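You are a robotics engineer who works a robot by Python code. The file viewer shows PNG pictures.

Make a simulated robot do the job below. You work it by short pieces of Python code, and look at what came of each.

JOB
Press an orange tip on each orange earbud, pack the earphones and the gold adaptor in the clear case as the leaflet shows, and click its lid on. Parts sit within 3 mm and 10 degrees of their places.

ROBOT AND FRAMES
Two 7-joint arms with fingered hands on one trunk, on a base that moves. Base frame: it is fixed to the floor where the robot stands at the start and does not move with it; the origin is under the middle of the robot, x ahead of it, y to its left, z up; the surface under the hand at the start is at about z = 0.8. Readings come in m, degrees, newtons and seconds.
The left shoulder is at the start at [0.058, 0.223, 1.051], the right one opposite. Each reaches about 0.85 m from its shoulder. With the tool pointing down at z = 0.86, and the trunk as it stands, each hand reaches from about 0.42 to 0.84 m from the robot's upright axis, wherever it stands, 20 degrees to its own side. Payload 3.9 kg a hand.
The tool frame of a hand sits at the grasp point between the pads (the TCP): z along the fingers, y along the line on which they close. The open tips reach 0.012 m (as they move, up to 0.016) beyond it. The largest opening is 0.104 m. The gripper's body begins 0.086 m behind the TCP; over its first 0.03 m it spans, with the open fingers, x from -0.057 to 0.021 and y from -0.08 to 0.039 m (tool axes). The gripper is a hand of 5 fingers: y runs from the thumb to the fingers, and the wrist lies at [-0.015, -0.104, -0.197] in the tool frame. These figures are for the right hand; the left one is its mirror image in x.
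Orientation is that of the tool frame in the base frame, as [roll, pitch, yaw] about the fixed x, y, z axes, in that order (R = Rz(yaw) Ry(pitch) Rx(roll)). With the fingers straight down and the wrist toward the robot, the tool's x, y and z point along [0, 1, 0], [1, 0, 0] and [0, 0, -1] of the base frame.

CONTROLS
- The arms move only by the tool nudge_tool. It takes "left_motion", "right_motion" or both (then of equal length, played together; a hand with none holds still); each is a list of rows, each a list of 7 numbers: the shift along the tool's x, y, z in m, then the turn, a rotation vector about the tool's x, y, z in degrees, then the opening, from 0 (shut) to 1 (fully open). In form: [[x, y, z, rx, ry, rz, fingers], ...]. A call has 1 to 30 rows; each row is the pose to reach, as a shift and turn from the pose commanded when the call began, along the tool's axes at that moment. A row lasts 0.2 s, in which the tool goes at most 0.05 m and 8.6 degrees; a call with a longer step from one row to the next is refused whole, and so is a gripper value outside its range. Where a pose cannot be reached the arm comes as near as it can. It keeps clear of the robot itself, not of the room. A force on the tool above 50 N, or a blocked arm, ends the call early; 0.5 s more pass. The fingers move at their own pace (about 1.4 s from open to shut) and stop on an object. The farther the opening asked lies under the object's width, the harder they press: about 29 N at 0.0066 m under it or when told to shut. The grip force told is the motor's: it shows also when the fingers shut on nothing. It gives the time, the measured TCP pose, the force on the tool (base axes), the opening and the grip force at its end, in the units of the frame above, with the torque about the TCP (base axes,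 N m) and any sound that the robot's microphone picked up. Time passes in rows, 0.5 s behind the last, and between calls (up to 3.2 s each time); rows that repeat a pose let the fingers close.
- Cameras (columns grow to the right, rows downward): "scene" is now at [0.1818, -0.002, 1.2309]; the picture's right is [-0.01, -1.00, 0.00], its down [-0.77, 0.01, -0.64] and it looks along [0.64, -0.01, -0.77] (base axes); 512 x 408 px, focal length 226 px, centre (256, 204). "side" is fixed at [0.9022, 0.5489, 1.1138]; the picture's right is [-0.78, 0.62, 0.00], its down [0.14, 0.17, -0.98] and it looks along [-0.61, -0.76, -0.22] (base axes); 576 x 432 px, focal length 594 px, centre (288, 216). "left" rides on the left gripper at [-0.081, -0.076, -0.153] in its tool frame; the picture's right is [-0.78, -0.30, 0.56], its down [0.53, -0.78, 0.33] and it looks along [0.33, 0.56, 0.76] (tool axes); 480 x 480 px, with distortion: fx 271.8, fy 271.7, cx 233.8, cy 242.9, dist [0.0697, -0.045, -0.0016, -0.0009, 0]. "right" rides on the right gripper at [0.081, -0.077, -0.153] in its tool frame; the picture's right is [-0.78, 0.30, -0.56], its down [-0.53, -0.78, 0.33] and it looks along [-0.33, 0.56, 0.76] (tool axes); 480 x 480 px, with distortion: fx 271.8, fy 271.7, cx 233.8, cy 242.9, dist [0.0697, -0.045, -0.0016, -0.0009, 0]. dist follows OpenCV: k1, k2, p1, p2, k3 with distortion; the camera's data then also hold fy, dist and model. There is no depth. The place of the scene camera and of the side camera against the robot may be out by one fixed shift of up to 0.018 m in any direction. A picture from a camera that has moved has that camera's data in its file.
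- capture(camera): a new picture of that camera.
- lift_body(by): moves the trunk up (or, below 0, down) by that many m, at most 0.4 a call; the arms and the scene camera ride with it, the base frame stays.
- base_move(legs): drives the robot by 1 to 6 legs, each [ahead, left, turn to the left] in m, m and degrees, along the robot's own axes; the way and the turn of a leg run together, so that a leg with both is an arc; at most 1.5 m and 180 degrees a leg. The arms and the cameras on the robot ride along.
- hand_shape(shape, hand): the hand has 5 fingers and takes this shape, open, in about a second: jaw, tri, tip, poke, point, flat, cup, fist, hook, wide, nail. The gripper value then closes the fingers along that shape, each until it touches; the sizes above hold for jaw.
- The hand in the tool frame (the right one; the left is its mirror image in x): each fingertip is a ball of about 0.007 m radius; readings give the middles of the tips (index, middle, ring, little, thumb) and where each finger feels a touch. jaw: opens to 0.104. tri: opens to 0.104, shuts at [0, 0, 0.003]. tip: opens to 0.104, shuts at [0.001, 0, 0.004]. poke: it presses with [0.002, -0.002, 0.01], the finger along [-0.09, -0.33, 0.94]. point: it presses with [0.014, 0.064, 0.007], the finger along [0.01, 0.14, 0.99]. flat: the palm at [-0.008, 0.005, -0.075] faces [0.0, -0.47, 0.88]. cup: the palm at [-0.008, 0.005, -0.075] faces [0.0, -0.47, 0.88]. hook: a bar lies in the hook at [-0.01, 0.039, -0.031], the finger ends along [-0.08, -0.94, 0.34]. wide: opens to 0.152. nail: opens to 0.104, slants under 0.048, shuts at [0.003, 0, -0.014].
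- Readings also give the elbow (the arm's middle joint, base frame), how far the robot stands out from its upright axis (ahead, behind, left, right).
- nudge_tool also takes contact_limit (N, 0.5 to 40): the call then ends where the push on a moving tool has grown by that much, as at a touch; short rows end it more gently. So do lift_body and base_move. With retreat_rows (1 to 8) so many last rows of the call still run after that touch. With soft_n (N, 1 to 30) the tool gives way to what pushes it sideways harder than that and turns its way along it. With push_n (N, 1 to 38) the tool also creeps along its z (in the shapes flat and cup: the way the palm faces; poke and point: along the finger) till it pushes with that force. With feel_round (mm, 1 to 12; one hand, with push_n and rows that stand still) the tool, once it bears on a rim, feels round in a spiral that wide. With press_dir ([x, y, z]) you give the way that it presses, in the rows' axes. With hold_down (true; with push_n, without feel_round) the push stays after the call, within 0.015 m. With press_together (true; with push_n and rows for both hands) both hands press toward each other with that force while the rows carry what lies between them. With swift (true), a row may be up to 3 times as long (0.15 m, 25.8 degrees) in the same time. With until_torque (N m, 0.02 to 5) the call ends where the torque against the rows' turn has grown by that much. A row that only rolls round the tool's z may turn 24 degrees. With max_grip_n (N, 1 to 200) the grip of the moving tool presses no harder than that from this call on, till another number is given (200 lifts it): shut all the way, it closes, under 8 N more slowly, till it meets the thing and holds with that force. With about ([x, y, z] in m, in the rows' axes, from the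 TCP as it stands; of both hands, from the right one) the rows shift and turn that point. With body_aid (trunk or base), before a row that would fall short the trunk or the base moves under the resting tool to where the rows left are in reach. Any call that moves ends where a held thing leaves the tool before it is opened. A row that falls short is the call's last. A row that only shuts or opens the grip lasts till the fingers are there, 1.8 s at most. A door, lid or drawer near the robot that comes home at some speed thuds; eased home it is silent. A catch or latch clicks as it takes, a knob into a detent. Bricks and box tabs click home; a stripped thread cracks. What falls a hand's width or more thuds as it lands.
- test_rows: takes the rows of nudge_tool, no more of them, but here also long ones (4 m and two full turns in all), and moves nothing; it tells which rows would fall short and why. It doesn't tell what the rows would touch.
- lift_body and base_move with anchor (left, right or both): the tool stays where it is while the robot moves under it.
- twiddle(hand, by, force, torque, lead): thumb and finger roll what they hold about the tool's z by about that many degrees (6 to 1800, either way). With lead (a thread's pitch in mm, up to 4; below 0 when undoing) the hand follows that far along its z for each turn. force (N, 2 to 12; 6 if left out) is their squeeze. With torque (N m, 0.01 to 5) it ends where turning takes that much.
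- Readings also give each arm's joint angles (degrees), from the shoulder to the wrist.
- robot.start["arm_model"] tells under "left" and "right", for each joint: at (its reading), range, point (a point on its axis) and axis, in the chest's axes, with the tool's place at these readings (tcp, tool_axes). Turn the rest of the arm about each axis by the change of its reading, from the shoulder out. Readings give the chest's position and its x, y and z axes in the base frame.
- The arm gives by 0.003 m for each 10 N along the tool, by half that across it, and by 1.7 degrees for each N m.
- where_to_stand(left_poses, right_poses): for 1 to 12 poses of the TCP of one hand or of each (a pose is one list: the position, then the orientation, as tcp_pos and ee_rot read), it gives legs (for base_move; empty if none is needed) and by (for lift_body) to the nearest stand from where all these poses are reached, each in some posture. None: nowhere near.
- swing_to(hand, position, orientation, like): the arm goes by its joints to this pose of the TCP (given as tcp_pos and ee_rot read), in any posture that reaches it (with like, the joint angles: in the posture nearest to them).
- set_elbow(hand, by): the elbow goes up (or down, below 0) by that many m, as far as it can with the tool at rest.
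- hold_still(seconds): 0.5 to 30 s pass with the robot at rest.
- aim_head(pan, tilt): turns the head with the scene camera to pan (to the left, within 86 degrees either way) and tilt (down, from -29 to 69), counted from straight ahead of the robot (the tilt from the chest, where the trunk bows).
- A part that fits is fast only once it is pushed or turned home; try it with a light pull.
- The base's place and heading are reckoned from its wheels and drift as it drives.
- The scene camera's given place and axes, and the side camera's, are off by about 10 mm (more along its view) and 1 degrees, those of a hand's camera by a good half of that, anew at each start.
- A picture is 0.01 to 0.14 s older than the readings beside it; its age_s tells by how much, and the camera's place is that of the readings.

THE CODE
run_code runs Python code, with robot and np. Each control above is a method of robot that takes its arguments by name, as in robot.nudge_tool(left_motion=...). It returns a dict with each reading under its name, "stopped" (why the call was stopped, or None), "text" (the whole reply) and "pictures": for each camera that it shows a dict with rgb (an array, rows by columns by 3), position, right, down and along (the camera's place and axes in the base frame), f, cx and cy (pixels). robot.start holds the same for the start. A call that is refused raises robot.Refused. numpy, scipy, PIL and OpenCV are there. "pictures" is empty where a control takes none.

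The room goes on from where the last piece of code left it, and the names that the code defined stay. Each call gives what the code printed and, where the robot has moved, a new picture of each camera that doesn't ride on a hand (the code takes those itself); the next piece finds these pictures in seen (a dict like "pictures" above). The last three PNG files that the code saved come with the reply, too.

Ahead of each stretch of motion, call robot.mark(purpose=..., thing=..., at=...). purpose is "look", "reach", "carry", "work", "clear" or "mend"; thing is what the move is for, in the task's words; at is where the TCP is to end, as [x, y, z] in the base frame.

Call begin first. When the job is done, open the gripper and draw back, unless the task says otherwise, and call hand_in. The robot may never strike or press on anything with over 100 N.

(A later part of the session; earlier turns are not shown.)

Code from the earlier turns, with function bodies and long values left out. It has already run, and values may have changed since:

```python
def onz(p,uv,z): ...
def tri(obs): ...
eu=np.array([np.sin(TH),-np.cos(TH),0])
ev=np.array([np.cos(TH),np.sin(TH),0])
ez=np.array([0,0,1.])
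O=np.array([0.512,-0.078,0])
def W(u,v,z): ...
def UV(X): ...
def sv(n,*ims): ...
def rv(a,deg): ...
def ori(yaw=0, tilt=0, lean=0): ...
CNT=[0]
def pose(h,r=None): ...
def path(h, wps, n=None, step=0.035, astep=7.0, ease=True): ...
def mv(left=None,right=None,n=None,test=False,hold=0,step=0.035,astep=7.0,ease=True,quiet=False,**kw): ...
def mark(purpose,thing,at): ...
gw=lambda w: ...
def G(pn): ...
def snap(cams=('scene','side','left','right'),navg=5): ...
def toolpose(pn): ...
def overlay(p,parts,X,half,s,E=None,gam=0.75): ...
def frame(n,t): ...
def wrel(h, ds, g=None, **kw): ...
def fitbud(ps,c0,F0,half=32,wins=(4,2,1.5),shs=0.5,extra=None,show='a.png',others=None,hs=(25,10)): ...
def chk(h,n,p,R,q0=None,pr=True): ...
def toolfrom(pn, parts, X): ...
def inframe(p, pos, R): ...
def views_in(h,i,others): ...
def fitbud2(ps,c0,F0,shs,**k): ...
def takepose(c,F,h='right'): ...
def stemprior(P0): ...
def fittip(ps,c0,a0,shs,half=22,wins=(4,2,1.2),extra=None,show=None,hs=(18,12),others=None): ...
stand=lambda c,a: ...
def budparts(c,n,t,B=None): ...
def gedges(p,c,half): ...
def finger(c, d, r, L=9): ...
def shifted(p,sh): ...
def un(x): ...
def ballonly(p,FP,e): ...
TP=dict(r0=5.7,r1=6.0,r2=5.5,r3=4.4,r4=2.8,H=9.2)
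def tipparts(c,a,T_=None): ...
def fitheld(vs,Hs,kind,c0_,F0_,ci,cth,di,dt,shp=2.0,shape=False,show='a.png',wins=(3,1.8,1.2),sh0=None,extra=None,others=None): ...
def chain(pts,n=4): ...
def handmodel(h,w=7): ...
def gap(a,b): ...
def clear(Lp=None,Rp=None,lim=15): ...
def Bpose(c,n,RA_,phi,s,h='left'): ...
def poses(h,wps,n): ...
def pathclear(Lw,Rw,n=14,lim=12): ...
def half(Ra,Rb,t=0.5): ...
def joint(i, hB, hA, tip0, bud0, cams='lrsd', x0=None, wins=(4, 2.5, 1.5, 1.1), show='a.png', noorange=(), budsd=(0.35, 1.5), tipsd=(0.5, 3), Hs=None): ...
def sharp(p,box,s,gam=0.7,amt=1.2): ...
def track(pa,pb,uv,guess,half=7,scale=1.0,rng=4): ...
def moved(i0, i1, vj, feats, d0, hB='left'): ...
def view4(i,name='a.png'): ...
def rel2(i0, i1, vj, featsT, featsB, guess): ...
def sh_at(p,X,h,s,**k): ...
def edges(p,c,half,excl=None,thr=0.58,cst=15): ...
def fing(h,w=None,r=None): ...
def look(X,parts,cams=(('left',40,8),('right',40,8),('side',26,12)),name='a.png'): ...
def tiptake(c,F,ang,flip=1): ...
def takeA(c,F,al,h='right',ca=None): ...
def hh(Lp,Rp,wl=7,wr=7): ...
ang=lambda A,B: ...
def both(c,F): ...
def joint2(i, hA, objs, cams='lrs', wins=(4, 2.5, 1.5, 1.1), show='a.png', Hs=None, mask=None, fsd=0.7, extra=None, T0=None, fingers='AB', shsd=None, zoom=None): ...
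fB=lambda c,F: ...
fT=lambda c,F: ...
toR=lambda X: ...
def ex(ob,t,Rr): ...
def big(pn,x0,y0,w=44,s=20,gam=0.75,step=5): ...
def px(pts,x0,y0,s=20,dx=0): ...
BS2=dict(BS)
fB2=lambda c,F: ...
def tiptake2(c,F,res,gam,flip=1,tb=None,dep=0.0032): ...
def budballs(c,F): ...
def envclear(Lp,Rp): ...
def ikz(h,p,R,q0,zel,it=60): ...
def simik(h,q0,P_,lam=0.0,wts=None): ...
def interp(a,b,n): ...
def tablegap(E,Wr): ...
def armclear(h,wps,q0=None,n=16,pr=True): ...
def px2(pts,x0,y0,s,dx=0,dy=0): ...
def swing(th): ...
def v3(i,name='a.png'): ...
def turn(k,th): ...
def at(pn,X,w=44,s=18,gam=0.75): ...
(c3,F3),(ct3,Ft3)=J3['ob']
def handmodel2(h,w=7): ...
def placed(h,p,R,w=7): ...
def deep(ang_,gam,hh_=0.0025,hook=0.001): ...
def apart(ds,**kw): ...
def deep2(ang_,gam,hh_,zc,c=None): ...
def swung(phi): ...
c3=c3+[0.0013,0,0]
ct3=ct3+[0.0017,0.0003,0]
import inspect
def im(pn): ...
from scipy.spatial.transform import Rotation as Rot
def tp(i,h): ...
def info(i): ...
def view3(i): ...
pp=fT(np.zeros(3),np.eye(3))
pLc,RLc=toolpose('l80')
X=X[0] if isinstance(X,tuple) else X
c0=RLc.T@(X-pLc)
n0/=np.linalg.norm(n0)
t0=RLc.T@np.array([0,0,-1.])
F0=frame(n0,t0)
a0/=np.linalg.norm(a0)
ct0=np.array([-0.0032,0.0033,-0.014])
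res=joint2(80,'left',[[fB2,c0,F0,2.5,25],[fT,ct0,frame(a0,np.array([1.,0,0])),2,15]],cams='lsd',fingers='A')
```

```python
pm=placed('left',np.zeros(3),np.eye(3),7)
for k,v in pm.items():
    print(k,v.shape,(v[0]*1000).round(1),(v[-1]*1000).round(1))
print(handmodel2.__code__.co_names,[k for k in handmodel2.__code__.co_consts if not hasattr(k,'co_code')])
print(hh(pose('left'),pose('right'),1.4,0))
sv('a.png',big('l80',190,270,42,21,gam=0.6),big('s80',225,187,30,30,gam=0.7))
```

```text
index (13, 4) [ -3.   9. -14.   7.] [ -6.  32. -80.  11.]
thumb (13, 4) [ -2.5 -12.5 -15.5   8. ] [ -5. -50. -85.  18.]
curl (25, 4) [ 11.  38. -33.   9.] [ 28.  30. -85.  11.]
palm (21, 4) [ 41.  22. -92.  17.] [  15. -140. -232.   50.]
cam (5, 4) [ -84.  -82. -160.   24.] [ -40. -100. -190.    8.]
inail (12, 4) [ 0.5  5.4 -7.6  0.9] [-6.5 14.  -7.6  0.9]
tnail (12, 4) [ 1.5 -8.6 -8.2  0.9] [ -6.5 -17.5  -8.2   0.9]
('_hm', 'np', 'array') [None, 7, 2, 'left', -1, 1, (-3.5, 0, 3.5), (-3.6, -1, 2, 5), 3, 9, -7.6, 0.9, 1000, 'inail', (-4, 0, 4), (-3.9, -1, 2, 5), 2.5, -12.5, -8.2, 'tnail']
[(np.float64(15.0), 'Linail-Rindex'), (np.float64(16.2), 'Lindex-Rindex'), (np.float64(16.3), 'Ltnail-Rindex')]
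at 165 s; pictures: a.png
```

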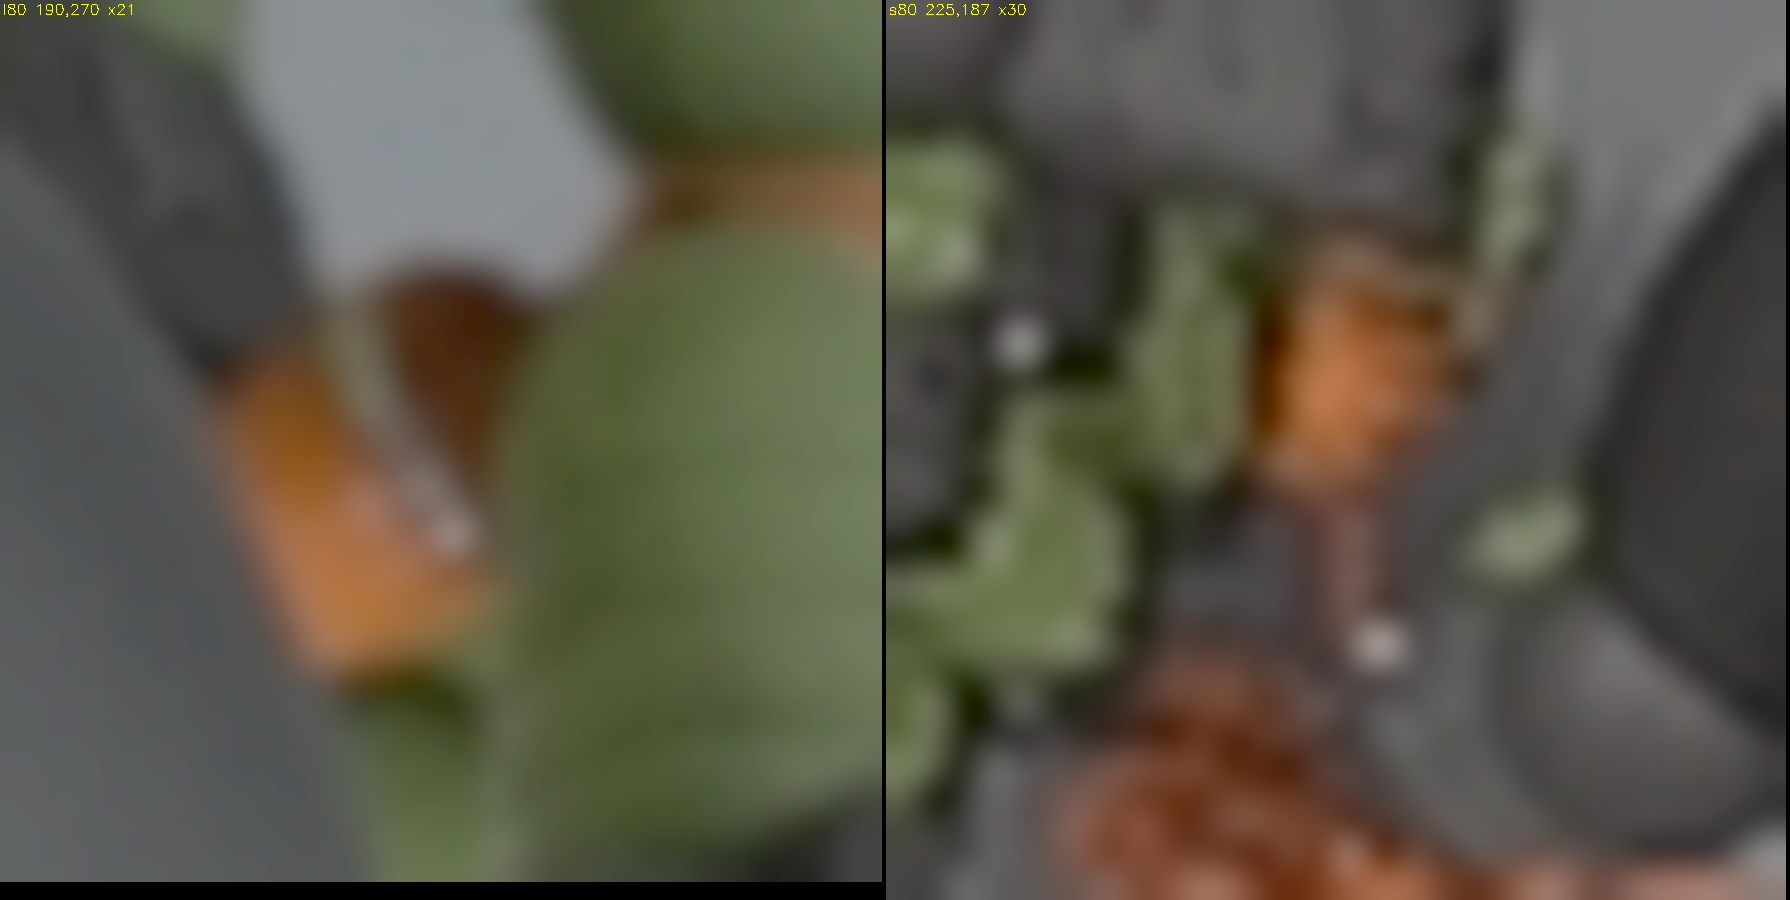

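```python
def nrm(v): v=np.array(v,float); return v/np.linalg.norm(v)
def rvec(ax,deg): return Rot.from_rotvec(nrm(ax)*np.radians(deg)).as_matrix()
# tip axis between the two left balls
bi=np.array([-0.0036,0.0066,-0.0142]); bt=np.array([0.0003,-0.0078,-0.0165])
aL=nrm(bt-bi); baseL=bi+aL*0.0036
cL=np.array([0.0125,-0.0025,-0.018])
hB=(cL-baseL)@aL; radv=cL-baseL-hB*aL; print('h',hB*1000,'rad',np.linalg.norm(radv)*1000,nrm(radv))
ne=baseL+aL*0.0065
nB=nrm(ne-cL); print(nB,np.linalg.norm(ne-cL))
def leftmodel():
    m={k:v.copy() for k,v in placed('left',np.zeros(3),np.eye(3),1.4).items()}
    for k,b in (('index',bi),('thumb',bt)):
        d=b-m[k][0,:3]; w_=np.linspace(1,0,len(m[k]))[:,None]
        m[k][:,:3]+=d*w_; m[k[0]+'nail'][:,:3]+=d
    return m
LM=leftmodel()
def relgap(pR,RR,wr=7,LM=LM):
    RM=placed('right',pR,RR,wr)
    out=sorted((round(gap(a,b),1),'L'+ka+'-R'+kb) for ka,a in LM.items() for kb,b in RM.items())
    return out
def gripR(spin,el,roll,sgn,s=0.0055):
    S=rvec(aL,spin); c=baseL+S@(cL-baseL); n=S@nB
    t=nrm(-aL-(-aL@n)*n); t=rvec(n,roll)@t
    z=nrm(np.cos(np.radians(el))*t+np.sin(np.radians(el))*n)
    y=sgn*nrm(np.cross(n,t)); x=np.cross(y,z); R_=np.c_[x,y,z]
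    p=c+n*s-R_@np.array([0.003,-0.002,-0.0143])
    return p,R_,c,n
for spin in (0,20,40):
  for sg in (1,-1):
    print('spin',spin,'sg',sg,'n',gripR(spin,0,0,sg)[3].round(2),'x.n at el0',round(gripR(spin,0,0,sg)[1][:,0]@gripR(spin,0,0,sg)[3],1))
    for el in (0,25,50,70,90):
        line=[]
        for roll in (-60,-30,0,30,60):
            p,R_,c,n=gripR(spin,el,roll,sg); o=relgap(p,R_)
            tipk=('index','thumb','inail','tnail')
            far=[x for x in o if not(x[1][1:].split('-R')[0] in tipk and x[1].split('-R')[1] in tipk)]
            line.append('%5.1f/%5.1f'%(o[0][0],far[0][0]))
        print('  el',el,'  '.join(line))
```

```text
h 9.81964667815656 rad 13.280552813548148 [ 0.951  0.279 -0.132]
[-0.985 -0.039  0.165] 0.01368916130013952
spin 0 sg 1 n [-0.99 -0.04  0.17] x.n at el0 -1.0
  el 0 -22.8/-22.8  -27.5/-27.5  -17.6/ -7.9  -15.5/-11.2  -13.5/ -9.6
  el 25 -22.3/-22.3  -23.4/-23.4  -13.1/-13.1  -17.2/-17.2  -11.8/ -8.8
  el 50 -24.7/-24.7  -17.8/-17.8  -19.6/-19.6  -10.6/-10.6  -10.3/ -3.4
  el 70 -20.9/-20.9   -9.1/ -9.1   -8.5/ -8.5   -4.0/ -4.0   -9.3/  1.6
  el 90 -17.0/-17.0  -11.1/-11.1   -7.2/ -7.2   -4.0/ -4.0   -8.5/  3.3
spin 0 sg -1 n [-0.99 -0.04  0.17] x.n at el0 1.0
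  el 0 -26.2/-26.2  -69.4/-69.4  -23.7/-18.1  -15.8/ -3.2  -11.6/  0.9
  el 25 -28.5/-28.5  -40.9/-40.9   -8.9/ -8.9   -7.7/ -2.7  -10.6/  0.8
  el 50 -26.2/-26.2  -36.8/-36.8   -9.6/ -9.6   -3.9/ -3.0   -9.9/ -2.7
  el 70 -19.0/-19.0  -12.0/-12.0  -10.1/-10.1   -8.2/ -8.2  -12.6/-12.6
  el 90 -15.7/-15.7  -16.4/-16.4  -10.4/-10.4  -13.5/-13.5  -11.8/-11.8
spin 20 sg 1 n [-0.99  0.01 -0.17] x.n at el0 -1.0
  el 0 -30.1/-30.1  -28.9/-28.9  -11.7/-11.7  -13.5/-13.5  -10.6/ -9.5
  el 25 -30.0/-30.0  -16.1/-16.1  -16.4/-16.4  -16.1/-16.1   -9.9/ -9.9
  el 50 -18.6/-18.6  -14.9/-14.9  -13.1/-13.1   -7.8/ -7.8   -6.4/ -4.7
  el 70 -14.7/-14.7  -15.0/-15.0  -15.3/-15.3   -3.3/ -2.5   -6.5/  0.6
  el 90 -14.5/-14.5  -15.2/-15.2  -16.1/-16.1   -7.3/ -7.3   -7.4/  3.6
spin 20 sg -1 n [-0.99  0.01 -0.17] x.n at el0 1.0
  el 0 -30.2/-30.2  -42.8/-42.8  -24.2/-24.2   -9.3/ -2.5  -10.0/  2.9
  el 25 -25.3/-25.3  -49.1/-49.1  -12.2/-12.2   -4.2/ -3.7   -7.2/  1.6
  el 50 -17.1/-17.1  -16.3/-16.3  -13.1/-13.1   -3.9/ -3.6   -6.7/  2.0
  el 70 -12.0/-12.0  -16.3/-16.3  -17.9/-17.9   -4.3/ -4.3   -6.4/ -0.8
  el 90  -8.0/ -7.0  -16.6/-16.6  -17.1/-17.1  -10.9/-10.9  -12.8/-12.8
spin 40 sg 1 n [-0.87  0.09 -0.48] x.n at el0 -1.0
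  el 0 -29.3/-29.3  -18.5/-18.5  -21.4/-21.4  -12.1/-12.1  -11.7/-11.7
  el 25 -24.3/-24.3  -16.7/-16.7  -19.9/-19.9  -19.5/-19.5  -11.2/-11.2
  el 50 -16.2/-16.2  -15.4/-15.4  -14.8/-14.8   -9.1/ -9.1   -6.4/ -6.3
  el 70 -13.1/-13.1  -14.2/-14.2  -13.8/-13.8   -3.3/ -2.4   -6.4/ -0.9
  el 90  -9.1/ -7.8  -11.9/-11.9  -13.0/-13.0   -5.2/ -5.2   -7.3/  4.5
spin 40 sg -1 n [-0.87  0.09 -0.48] x.n at el0 1.0
  el 0 -24.8/-24.8  -16.8/-16.8  -20.7/-20.7   -4.6/ -3.1   -8.4/  4.2
  el 25 -16.5/-16.5  -16.2/-16.2  -14.4/-14.4   -4.4/ -4.4   -7.2/  4.8
  el 50  -7.7/ -4.5  -12.2/-12.2  -16.7/-16.7   -5.9/ -5.9   -6.7/  3.5
  el 70  -7.7/ -0.7  -10.7/-10.7  -15.2/-15.2   -6.9/ -6.9   -6.5/  3.9
  el 90  -8.0/ -0.1   -8.6/ -8.6  -13.8/-13.8   -8.2/ -8.2   -7.0/  0.9
at 165 s; pictures: none, as the robot has not moved
```

```python
from scipy.optimize import minimize
def gripR2(spin,el,roll,sgn,s=0.0055,skew=0):
    S=rvec(aL,spin); c=baseL+S@(cL-baseL); n=S@nB
    t=nrm(-aL-(-aL@n)*n); t=rvec(n,roll)@t
    z=nrm(np.cos(np.radians(el))*t+np.sin(np.radians(el))*n)
    y=sgn*nrm(np.cross(n,t)); x=np.cross(y,z); R_=np.c_[x,y,z]
    R_=rvec(t,skew)@R_
    p=c+n*s-R_@np.array([0.003,-0.002,-0.0143])
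    return p,R_,c,n
for s_ in (0.0055,0.004):
 for sg in (1,-1):
  for spin in (0,15,30):
    best=[]
    for el in range(-10,141,15):
        for roll in range(-10,61,10):
            p,R_,c,n=gripR2(spin,el,roll,sg,s_); o=relgap(p,R_,6)
            best.append((o[0][0],el,roll,o[:4]))
    best.sort(key=lambda x:-x[0])
    print('s',s_,'sg',sg,'spin',spin)
    for b in best[:3]: print('   ',b[1],b[2],[(float(a),k) for a,k in b[3]])
```

```text
s 0.0055 sg 1 spin 0
    80 20 [(-3.9, 'Lcurl-Rindex'), (-3.2, 'Lthumb-Rinail'), (-3.0, 'Lthumb-Rcurl'), (-3.0, 'Lthumb-Rindex')]
    80 30 [(-4.0, 'Lthumb-Rinail'), (-3.7, 'Lthumb-Rindex'), (-1.8, 'Lcurl-Rindex'), (-1.8, 'Ltnail-Rthumb')]
    65 40 [(-4.4, 'Lthumb-Rindex'), (-4.1, 'Lthumb-Rcurl'), (-3.8, 'Lthumb-Rinail'), (-1.1, 'Lindex-Rtnail')]
s 0.0055 sg 1 spin 15
    65 30 [(-3.6, 'Lthumb-Rindex'), (-3.0, 'Lthumb-Rinail'), (-3.0, 'Ltnail-Rthumb'), (-2.4, 'Lcurl-Rindex')]
    80 30 [(-4.0, 'Lthumb-Rinail'), (-3.7, 'Lthumb-Rindex'), (-2.8, 'Ltnail-Rthumb'), (-2.4, 'Lcurl-Rindex')]
    65 40 [(-4.3, 'Lthumb-Rindex'), (-3.8, 'Lthumb-Rinail'), (-2.2, 'Ltnail-Rthumb'), (-2.0, 'Lthumb-Rcurl')]
s 0.0055 sg 1 spin 30
    65 30 [(-3.6, 'Lthumb-Rindex'), (-3.0, 'Lthumb-Rinail'), (-2.8, 'Lthumb-Rcurl'), (-2.7, 'Ltnail-Rthumb')]
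    80 30 [(-4.0, 'Lthumb-Rinail'), (-3.7, 'Lthumb-Rindex'), (-2.8, 'Lcurl-Rindex'), (-2.6, 'Ltnail-Rthumb')]
    65 40 [(-4.3, 'Lthumb-Rindex'), (-3.8, 'Lthumb-Rinail'), (-2.6, 'Lthumb-Rcurl'), (-2.2, 'Ltnail-Rthumb')]
s 0.0055 sg -1 spin 0
    50 30 [(-4.2, 'Lthumb-Rthumb'), (-3.1, 'Lcurl-Rthumb'), (-2.3, 'Lthumb-Rtnail'), (-0.9, 'Ltnail-Rindex')]
    35 30 [(-4.4, 'Lthumb-Rthumb'), (-2.7, 'Lcurl-Rthumb'), (-1.8, 'Lcurl-Rtnail'), (-1.2, 'Lindex-Rinail')]
    35 20 [(-4.8, 'Lcurl-Rthumb'), (-3.8, 'Lthumb-Rthumb'), (-2.8, 'Lcurl-Rtnail'), (-1.8, 'Ltnail-Rindex')]
s 0.0055 sg -1 spin 15
    50 30 [(-4.2, 'Lthumb-Rthumb'), (-3.8, 'Lcurl-Rthumb'), (-2.5, 'Lcurl-Rtnail'), (-2.3, 'Lthumb-Rtnail')]
    65 30 [(-4.2, 'Lcurl-Rthumb'), (-4.0, 'Lthumb-Rthumb'), (-3.8, 'Lthumb-Rtnail'), (-1.6, 'Ltnail-Rindex')]
    35 30 [(-4.4, 'Lthumb-Rthumb'), (-3.6, 'Lcurl-Rtnail'), (-3.3, 'Lcurl-Rthumb'), (-1.5, 'Ltnail-Rindex')]
s 0.0055 sg -1 spin 30
    50 30 [(-4.2, 'Lthumb-Rthumb'), (-3.7, 'Lcurl-Rthumb'), (-3.7, 'Lcurl-Rtnail'), (-2.3, 'Lthumb-Rtnail')]
    65 30 [(-4.3, 'Lcurl-Rthumb'), (-4.0, 'Lthumb-Rthumb'), (-3.8, 'Lthumb-Rtnail'), (-3.0, 'Lcurl-Rtnail')]
    35 30 [(-4.4, 'Lthumb-Rthumb'), (-3.3, 'Lcurl-Rtnail'), (-2.9, 'Lcurl-Rthumb'), (-1.5, 'Linail-Rindex')]
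s 0.004 sg 1 spin 0
    65 40 [(-3.7, 'Lthumb-Rinail'), (-3.4, 'Lthumb-Rindex'), (-2.7, 'Lthumb-Rcurl'), (-0.8, 'Lcurl-Rindex')]
    80 30 [(-3.9, 'Lthumb-Rinail'), (-2.7, 'Lthumb-Rindex'), (-2.4, 'Lcurl-Rindex'), (-0.6, 'Ltnail-Rthumb')]
    80 20 [(-4.1, 'Lcurl-Rindex'), (-3.0, 'Lthumb-Rinail'), (-2.1, 'Lthumb-Rindex'), (-1.6, 'Lthumb-Rcurl')]
s 0.004 sg 1 spin 15
    65 30 [(-2.9, 'Lthumb-Rinail'), (-2.7, 'Lthumb-Rindex'), (-2.6, 'Lcurl-Rindex'), (-2.0, 'Ltnail-Rthumb')]
    65 40 [(-3.7, 'Lthumb-Rinail'), (-3.3, 'Lthumb-Rindex'), (-1.3, 'Ltnail-Rthumb'), (-0.6, 'Lcurl-Rindex')]
    80 30 [(-3.9, 'Lthumb-Rinail'), (-2.7, 'Lthumb-Rindex'), (-2.6, 'Lcurl-Rindex'), (-1.8, 'Ltnail-Rthumb')]
s 0.004 sg 1 spin 30
    65 30 [(-2.9, 'Lthumb-Rinail'), (-2.7, 'Lthumb-Rindex'), (-2.4, 'Lcurl-Rinail'), (-2.1, 'Ltnail-Rthumb')]
    65 40 [(-3.7, 'Lthumb-Rinail'), (-3.3, 'Lthumb-Rindex'), (-1.6, 'Ltnail-Rthumb'), (-1.1, 'Lthumb-Rcurl')]
    80 30 [(-3.9, 'Lthumb-Rinail'), (-3.1, 'Lcurl-Rindex'), (-2.7, 'Lthumb-Rindex'), (-1.9, 'Ltnail-Rthumb')]
s 0.004 sg -1 spin 0
    35 30 [(-3.3, 'Lthumb-Rthumb'), (-3.2, 'Lcurl-Rthumb'), (-2.9, 'Lcurl-Rtnail'), (-0.6, 'Lthumb-Rtnail')]
    50 30 [(-3.6, 'Lcurl-Rthumb'), (-3.1, 'Lthumb-Rthumb'), (-2.2, 'Lthumb-Rtnail'), (-1.3, 'Lcurl-Rtnail')]
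    50 40 [(-3.8, 'Lthumb-Rthumb'), (-2.9, 'Lthumb-Rtnail'), (-1.9, 'Lcurl-Rthumb'), (-0.3, 'Lindex-Rinail')]
s 0.004 sg -1 spin 15
    20 30 [(-3.5, 'Lcurl-Rtnail'), (-3.5, 'Lthumb-Rthumb'), (-2.9, 'Lcurl-Rthumb'), (-0.8, 'Ltnail-Rindex')]
    50 30 [(-3.7, 'Lcurl-Rthumb'), (-3.2, 'Lcurl-Rtnail'), (-3.1, 'Lthumb-Rthumb'), (-2.2, 'Lthumb-Rtnail')]
    50 40 [(-3.7, 'Lthumb-Rthumb'), (-2.9, 'Lthumb-Rtnail'), (-1.3, 'Lcurl-Rtnail'), (-1.2, 'Lcurl-Rthumb')]
s 0.004 sg -1 spin 30
    20 30 [(-3.5, 'Lthumb-Rthumb'), (-2.8, 'Lcurl-Rthumb'), (-1.9, 'Lcurl-Rtnail'), (-0.8, 'Ltnail-Rindex')]
    35 30 [(-3.7, 'Lcurl-Rthumb'), (-3.3, 'Lthumb-Rthumb'), (-2.6, 'Lcurl-Rtnail'), (-0.8, 'Linail-Rinail')]
    50 40 [(-3.7, 'Lthumb-Rthumb'), (-2.9, 'Lthumb-Rtnail'), (-1.1, 'Linail-Rindex'), (-0.8, 'Lcurl-Rtnail')]
at 165 s; pictures: none, as the robot has not moved
```

```python
snap(navg=16)
i=CNT[0]
sv('a.png',big('d%d'%i,254,254,36,26,gam=0.6),big('l%d'%i,208,266,36,26,gam=0.55))
sv('b.png',big('r%d'%i,212,240,36,26,gam=0.6),big('s%d'%i,228,186,26,36,gam=0.6))
```

```text
snap 81
at 165 s; pictures: a.png, b.png
```

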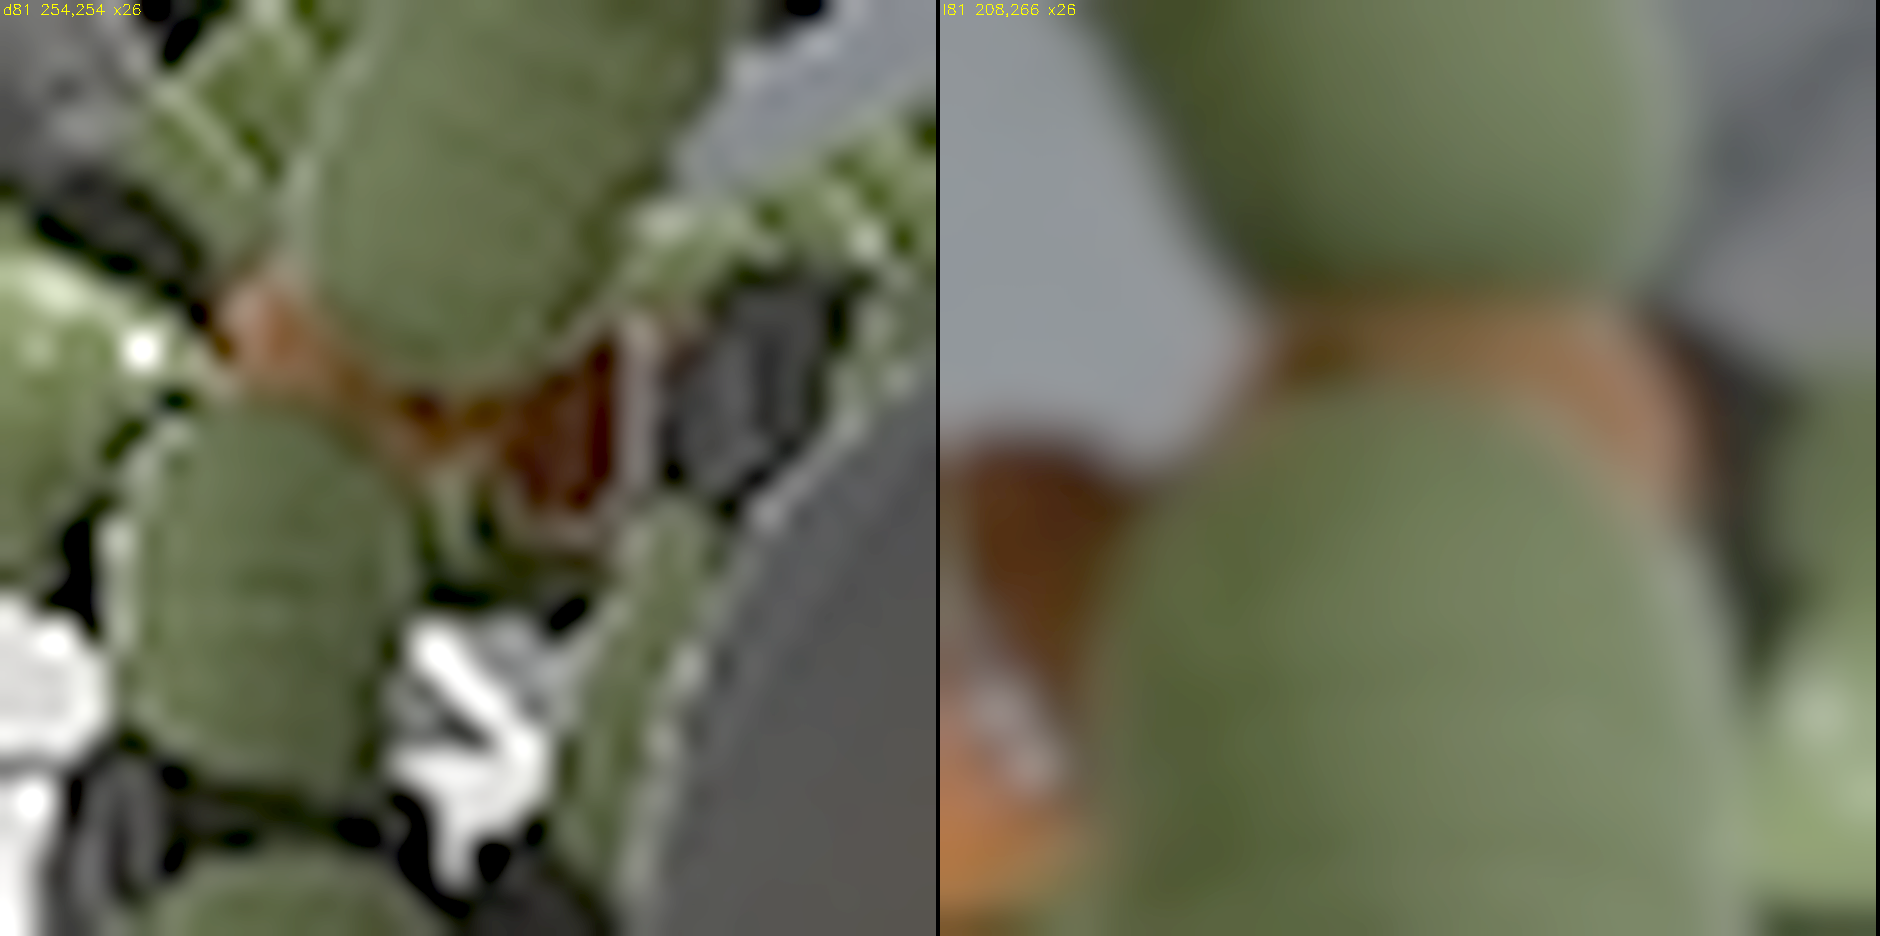

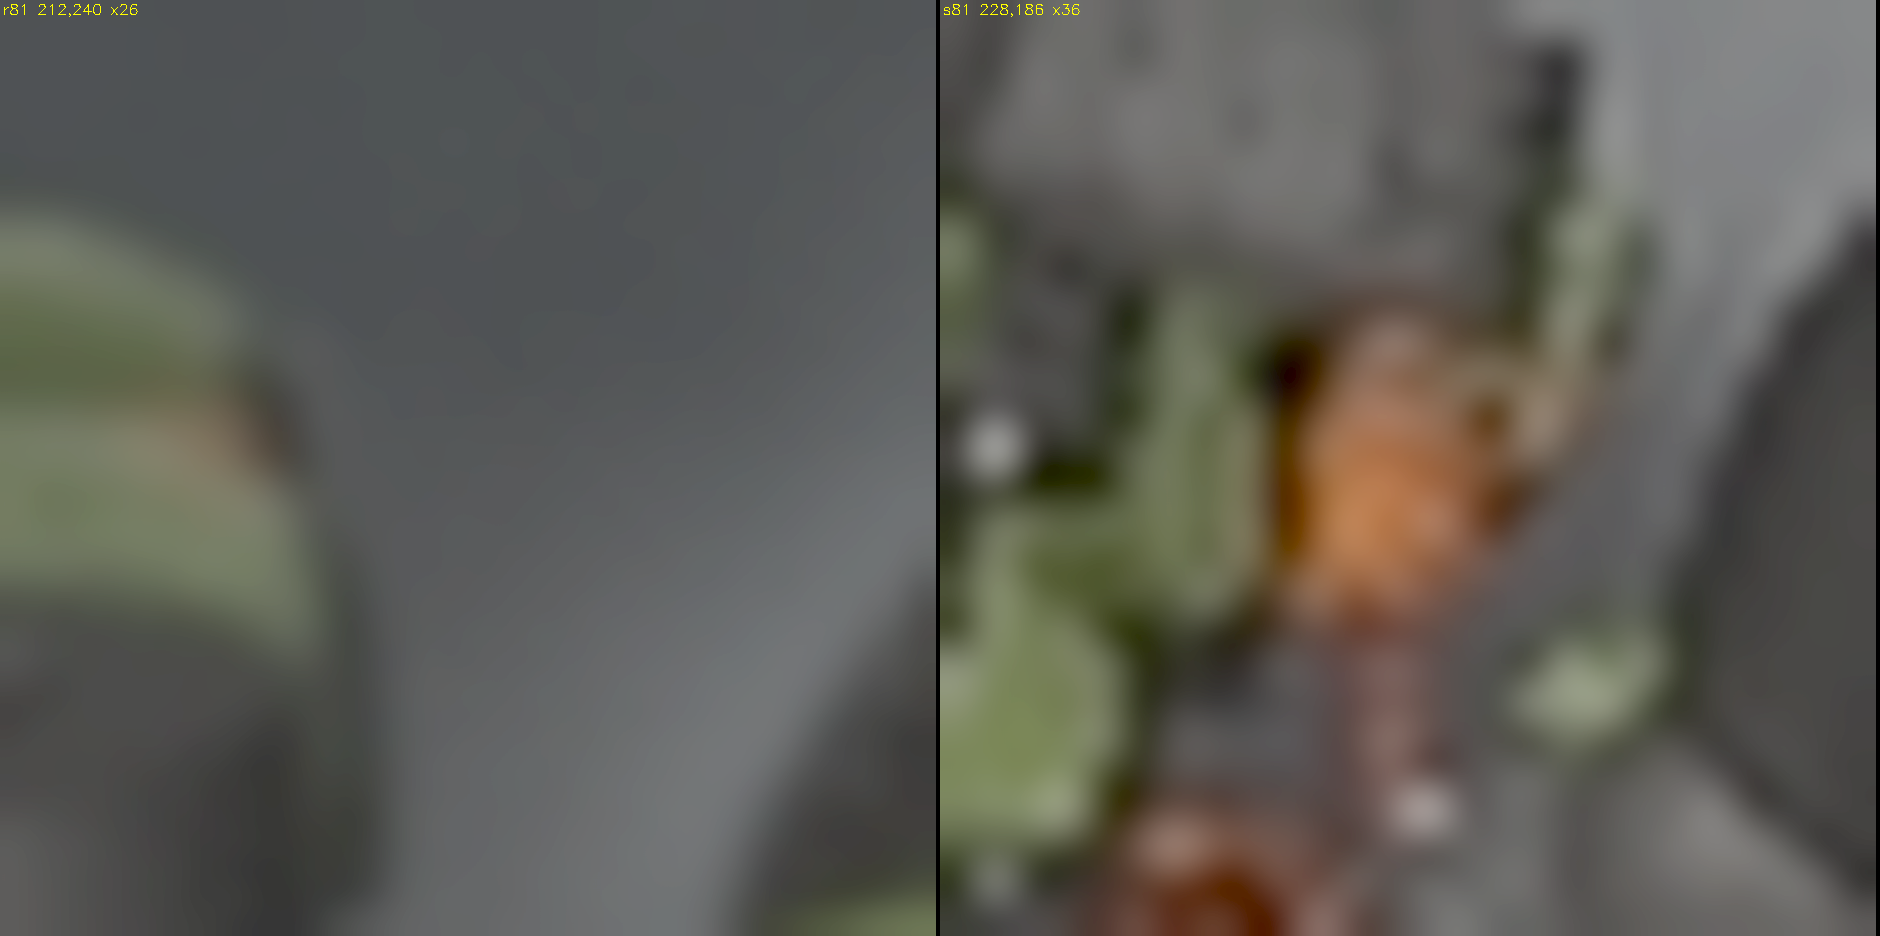

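```python
def uvm(R_): return np.array([UV(R_[:,k]+O) for k in range(3)]).round(2)
print(O,eu,ev)
print(uvm(ori(0)),uvm(ori(30)),uvm(ori(0,20)),uvm(ori(0,0,20)),sep='\n')
print('R now',uvm(pose('right')[1]),UV(pose('right')[0])); print('L now',uvm(pose('left')[1]))
print((LM['curl']*1000).round(0)); print((LM['index']*1000).round(0)); print((LM['thumb']*1000).round(0))
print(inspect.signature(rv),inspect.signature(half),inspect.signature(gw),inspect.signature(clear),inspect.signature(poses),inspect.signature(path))
def up(pn,uv,z): return (UV(onz(G(pn),uv,z))*1000).round(0)
for nm,a,b in (('root',(276,319.5),(243,218)),('rbud',(297,320.5),(246,235)),('hankR',(266,316),(254,221)),('hankL',(281,335),(233,215))):
    X=tri([(G('d81'),a),(G('s81'),b)]); print(nm,X)
```

```text
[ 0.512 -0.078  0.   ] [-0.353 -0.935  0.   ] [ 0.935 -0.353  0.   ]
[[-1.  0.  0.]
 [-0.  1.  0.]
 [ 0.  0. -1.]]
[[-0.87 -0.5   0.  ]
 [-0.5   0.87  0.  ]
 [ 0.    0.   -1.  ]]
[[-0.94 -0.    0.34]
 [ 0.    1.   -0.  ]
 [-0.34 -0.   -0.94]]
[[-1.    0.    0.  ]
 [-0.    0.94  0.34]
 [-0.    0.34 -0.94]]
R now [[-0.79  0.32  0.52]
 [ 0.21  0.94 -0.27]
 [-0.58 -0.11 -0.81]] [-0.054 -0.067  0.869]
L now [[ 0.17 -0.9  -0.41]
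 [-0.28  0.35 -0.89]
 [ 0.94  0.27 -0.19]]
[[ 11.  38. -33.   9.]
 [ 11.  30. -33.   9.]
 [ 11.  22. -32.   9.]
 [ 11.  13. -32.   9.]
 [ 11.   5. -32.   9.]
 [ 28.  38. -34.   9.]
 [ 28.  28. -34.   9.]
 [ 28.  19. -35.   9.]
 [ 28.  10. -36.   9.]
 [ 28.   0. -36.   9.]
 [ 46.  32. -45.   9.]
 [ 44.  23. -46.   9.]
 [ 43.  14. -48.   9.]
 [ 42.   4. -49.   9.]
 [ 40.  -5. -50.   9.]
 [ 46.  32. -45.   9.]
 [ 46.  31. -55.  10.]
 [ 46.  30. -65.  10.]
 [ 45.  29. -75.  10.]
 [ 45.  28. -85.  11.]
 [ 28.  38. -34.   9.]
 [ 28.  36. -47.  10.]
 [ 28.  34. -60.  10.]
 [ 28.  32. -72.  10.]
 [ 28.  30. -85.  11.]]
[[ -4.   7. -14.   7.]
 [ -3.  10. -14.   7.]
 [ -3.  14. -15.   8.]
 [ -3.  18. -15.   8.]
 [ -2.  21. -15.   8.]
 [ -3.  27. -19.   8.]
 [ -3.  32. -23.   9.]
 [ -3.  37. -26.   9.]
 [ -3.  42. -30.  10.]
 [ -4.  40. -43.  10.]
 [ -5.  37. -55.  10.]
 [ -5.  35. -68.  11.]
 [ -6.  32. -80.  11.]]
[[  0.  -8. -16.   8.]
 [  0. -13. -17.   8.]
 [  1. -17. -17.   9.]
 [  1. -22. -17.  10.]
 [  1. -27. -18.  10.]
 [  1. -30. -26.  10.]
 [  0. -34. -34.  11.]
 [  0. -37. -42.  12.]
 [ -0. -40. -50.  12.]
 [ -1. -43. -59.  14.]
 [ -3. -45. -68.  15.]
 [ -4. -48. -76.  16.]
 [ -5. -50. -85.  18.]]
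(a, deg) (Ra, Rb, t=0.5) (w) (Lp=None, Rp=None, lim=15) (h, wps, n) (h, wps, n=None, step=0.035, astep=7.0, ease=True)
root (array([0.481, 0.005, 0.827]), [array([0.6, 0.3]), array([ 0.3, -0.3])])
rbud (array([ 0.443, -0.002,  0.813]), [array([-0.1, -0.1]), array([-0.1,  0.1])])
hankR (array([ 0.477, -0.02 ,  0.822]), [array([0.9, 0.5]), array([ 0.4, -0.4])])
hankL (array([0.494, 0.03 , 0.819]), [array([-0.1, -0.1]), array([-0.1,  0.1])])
at 165 s; pictures: none, as the robot has not moved
```

```python
Wm=lambda u,v,z: W(u/1000,v/1000,z/1000)
print(Wm(0,0,800), UV(Wm(-80,-50,810)))
pL,RL_=pose('left'); pR,RR_=pose('right')
pin=np.array([-0.002,-0.001,-0.015])
RLf=ori(0,-12)
def atp(X,R_,off): return X-R_@off
Lw=[(pL,RL_,0),(atp(Wm(-68,-20,890),half(RL_,RLf,0.3),pin),half(RL_,RLf,0.3),0),
    (atp(Wm(-66,8,882),half(RL_,RLf,0.65),pin),half(RL_,RLf,0.65),0),
    (atp(Wm(-76,-30,852),RLf,pin),RLf,0),(atp(Wm(-85,-58,826),RLf,pin),RLf,0)]
RRf=ori(0,22)
Rw=[(pR+0.03*eu+0.015*ez-0.005*ev,RR_,0.1),(Wm(20,-65,890),half(RR_,RRf,0.4),0.2),(Wm(40,-60,890),half(RR_,RRf,0.8),0.22),(Wm(35,-58,880),RRf,0.22),(Wm(25,-58,875),RRf,0.22)]
print(ang(RL_,RLf),ang(RR_,RRf))
armclear('left',Lw); armclear('right',Rw)
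PL=poses('left',Lw,20); PR=poses('right',Rw,20)
print(len(PL),len(PR))
for a,b in zip(PL,PR):
    print(UV(a[0]).round(3),UV(b[0]).round(3),hh(a[:2],b[:2],2,10)[0],envclear(a[:2],b[:2]))
```

```text
[ 0.512 -0.078  0.8  ] [-0.08 -0.05  0.81]
100.19191346366497 23.53398462882002
left forearm-table min 80 (row 1) end 107 | margin min 21 end 29 | elbow z end 0.880 [ 62.  28. -55. 115.  43. -82.  50.]
right forearm-table min 100 (row 0) end 126 | margin min 7 end 9 | elbow z end 0.989 [  84.   41.  -73.  135. -136.   97.  -67.]
20 20
[-0.057 -0.04   0.889] [-0.049 -0.068  0.872] (np.float64(18.9), 'Ltnail-Rindex') 25
[-0.056 -0.037  0.888] [-0.044 -0.068  0.874] (np.float64(22.7), 'Ltnail-Rindex') 33
[-0.056 -0.034  0.886] [-0.038 -0.069  0.877] (np.float64(26.5), 'Lthumb-Rindex') 34
[-0.056 -0.03   0.885] [-0.031 -0.071  0.881] (np.float64(29.3), 'Lthumb-Rindex') 35
[-0.056 -0.026  0.883] [-0.023 -0.072  0.884] (np.float64(33.7), 'Lthumb-Rindex') 36
[-0.056 -0.021  0.881] [-0.015 -0.07   0.885] (np.float64(39.4), 'Lthumb-Rindex') 38
[-0.056 -0.017  0.879] [-0.007 -0.069  0.886] (np.float64(46.4), 'Lthumb-Rindex') 39
[-0.057 -0.012  0.877] [ 0.002 -0.068  0.888] (np.float64(54.3), 'Lthumb-Rindex') 42
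[-0.057 -0.007  0.875] [ 0.011 -0.066  0.889] (np.float64(62.8), 'Lthumb-Rindex') 45
[-0.058 -0.002  0.873] [ 0.02  -0.065  0.89 ] (np.float64(71.5), 'Lthumb-Rindex') 48
[-0.058  0.003  0.87 ] [ 0.024 -0.064  0.89 ] (np.float64(75.9), 'Lthumb-Rindex') 50
[-0.06   0.005  0.867] [ 0.028 -0.063  0.89 ] (np.float64(80.7), 'Lthumb-Rindex') 52
[-0.062 -0.001  0.861] [ 0.032 -0.062  0.89 ] (np.float64(71.7), 'Lcam-Rcam') 52
[-0.065 -0.007  0.856] [ 0.036 -0.061  0.89 ] (np.float64(59.8), 'Lcam-Rcam') 50
[-0.068 -0.013  0.851] [ 0.04 -0.06  0.89] (np.float64(50.0), 'Lcam-Rcam') 46
[-0.07  -0.019  0.846] [ 0.038 -0.059  0.886] (np.float64(38.1), 'Lcam-Rcam') 43
[-0.073 -0.024  0.841] [ 0.037 -0.059  0.883] (np.float64(29.1), 'Lcam-Rcam') 39
[-0.075 -0.029  0.836] [ 0.035 -0.058  0.88 ] (np.float64(23.7), 'Lcam-Rcam') 35
[-0.08  -0.044  0.823] [ 0.03  -0.058  0.877] (np.float64(27.3), 'Lcam-Rcam') 21
[-0.084 -0.057  0.811] [ 0.025 -0.058  0.875] (np.float64(33.6), 'Lcam-Rcam') 9
at 165 s; pictures: none, as the robot has not moved
```

```python
Rw=[(pR+0.03*eu+0.015*ez-0.005*ev,RR_,0.1),(Wm(20,-62,890),half(RR_,RRf,0.4),0.2),(Wm(45,-52,890),half(RR_,RRf,0.8),0.22),(Wm(45,-48,882),RRf,0.22),(Wm(35,-48,875),RRf,0.22)]
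mark('mend','orange earbud',Lw[-1][0])
r=mv(Lw[1:],Rw[1:],n=20)
snap(); i=CNT[0]
X=pose('left')[0]
sv('a.png',big('l%d'%i,150,215,140,6.5,gam=0.7),at('r%d'%i,X,140,6.5))
sv('b.png',at('d%d'%i,X,120,7.5),at('s%d'%i,X,80,11))
```

```text
stopped: None | clock 169.4 | {'left_touch': [[-0.0034, 0.0024, -0.0128], None, None, None, [0.0001, -0.005, -0.0149]], "left joints allow a turn about the tool's z of": [210.0, -120.0], "right joints allow a turn about the tool's z of": [270.0, -70.0], 'stops so far': 1}
left uvz [-84.126 -57.445 812.7  ] rot [180.0, 12.0, 69.3] F [-1.3, 0.7, 0.3] T [-0.03, 0.0, 0.06] w 0.0014 gf 24.5 idx [-0.0039, 0.0066, -0.0141] th [0.0004, -0.0078, -0.0165] q [61.6, 28.3, -54.3, 115.2, 43.2, -82.7, 50.1]
right uvz [ 34.271 -47.128 875.9  ] rot [-179.9, -21.9, 69.0] F [0.6, -0.3, -0.2] T [0.0, -0.04, 0.0] w 0.0225 gf 0.1 idx [0.0025, 0.0186, -0.0144] th [0.0033, -0.0189, -0.0163] q [84.2, 43.2, -73.1, 134.7, -135.7, 95.1, -68.9]
snap 82
at 170 s; pictures: scene, side, a.png, b.png
```

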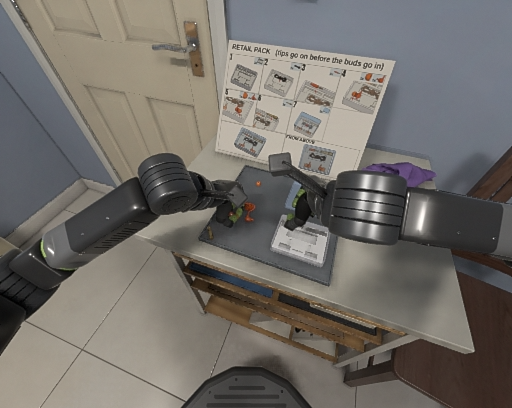

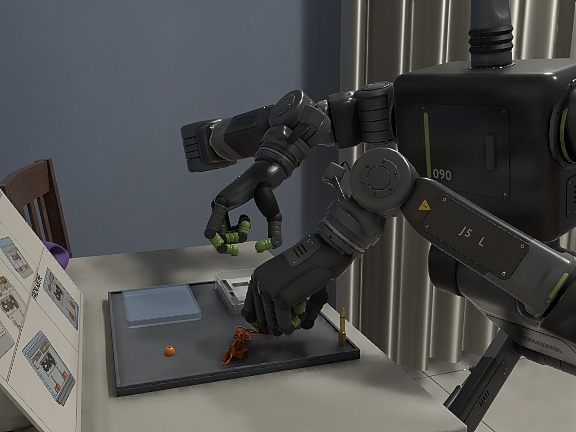

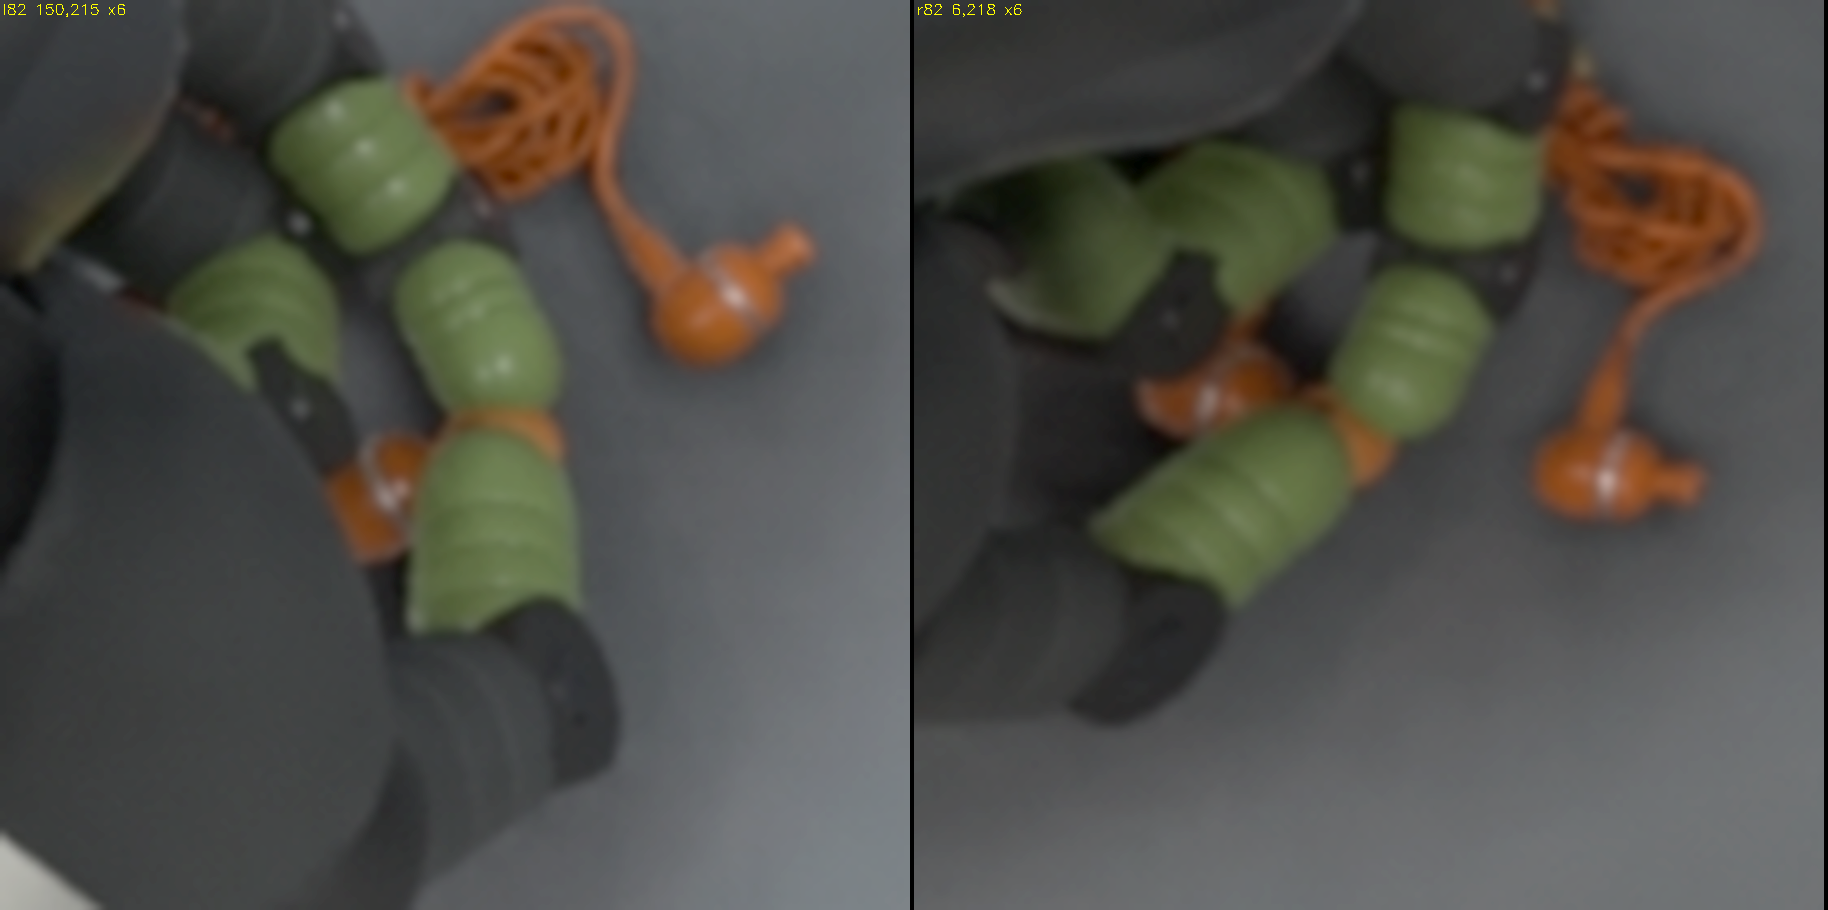

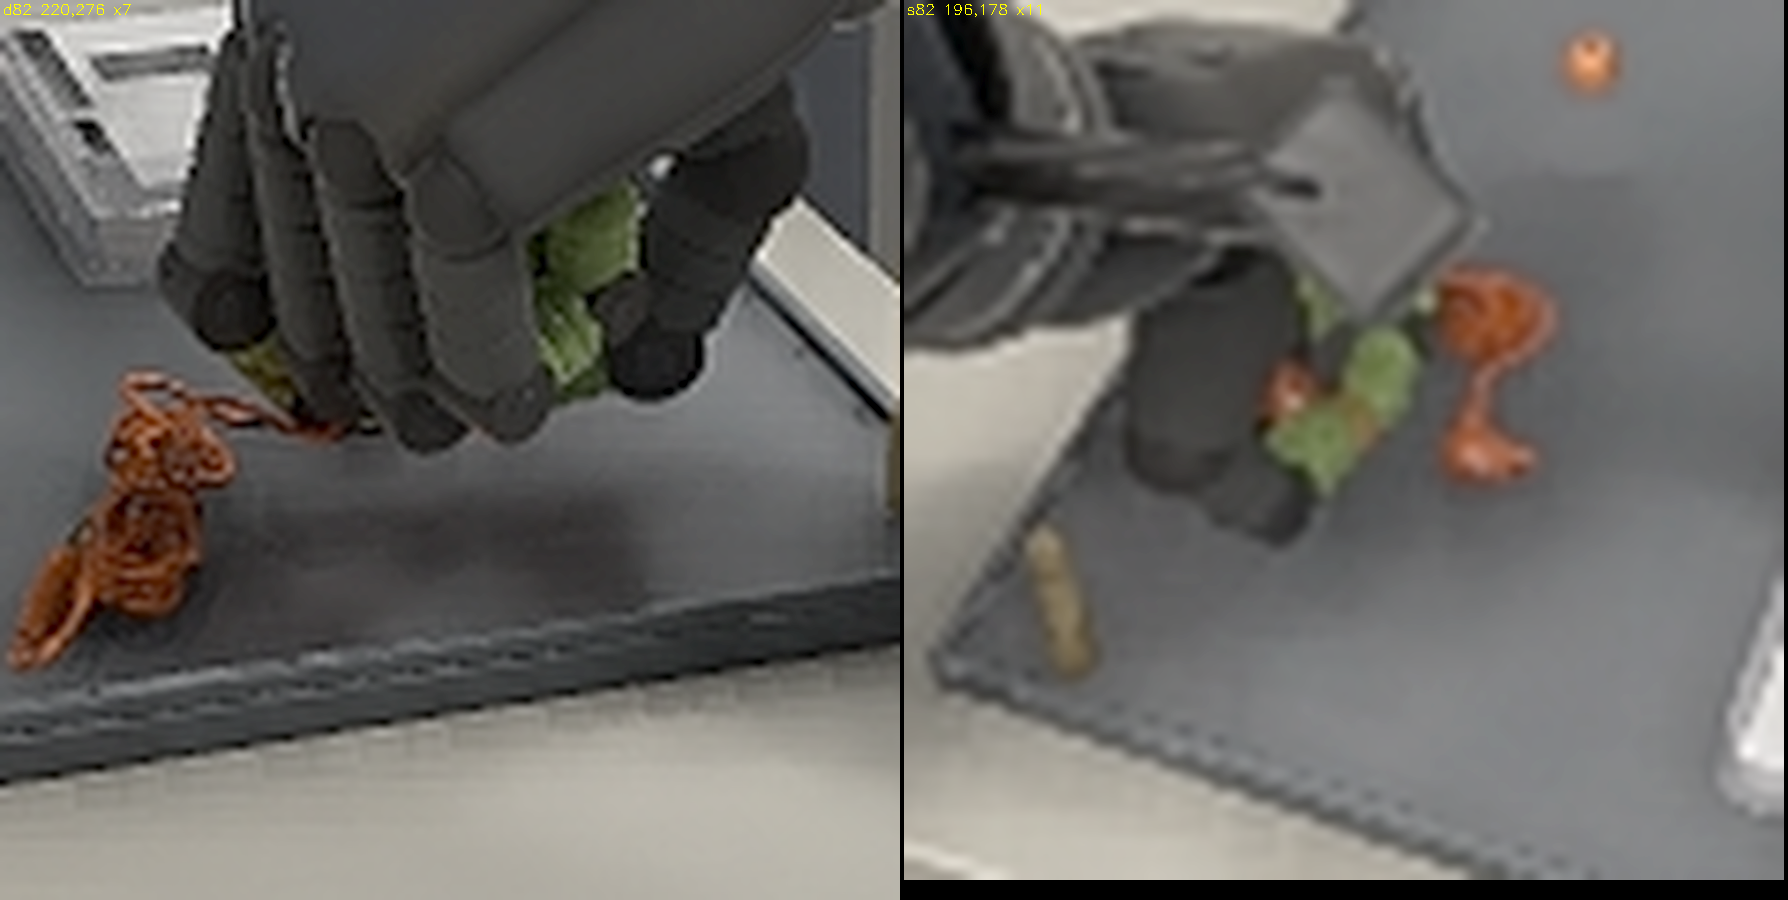

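```python
pL,RL_=pose('left')
mark('mend','orange earbud',Wm(-88,-61,802))
r=wrel('left',[-0.002*eu-0.0015*ev-0.003*ez,-0.004*eu-0.003*ev-0.006*ez,-0.004*eu-0.003*ev-0.008*ez,-0.004*eu-0.003*ev-0.010*ez,-0.004*eu-0.003*ev-0.012*ez],max_grip_n=6,contact_limit=2.2)
snap(); i=CNT[0]
X=pose('left')[0]
sv('a.png',big('l%d'%i,170,240,100,9,gam=0.7),at('r%d'%i,X+0.014*ez,100,9))
```

```text
stopped: None | clock 171.4 | {"left joints allow a turn about the tool's z of": [210.0, -120.0], 'stops so far': 1}
left uvz [-87.562 -59.384 800.1  ] rot [-179.9, 12.0, 69.3] F [0.7, -0.1, 0.6] T [0.03, 0.01, 0.02] w 0.0 gf 3.4 idx [-0.0045, 0.0043, -0.0131] th [-0.0018, -0.0048, -0.016] q [60.0, 29.2, -54.5, 115.2, 42.4, -81.1, 49.5]
snap 83
at 171 s; pictures: scene, side, a.png
```

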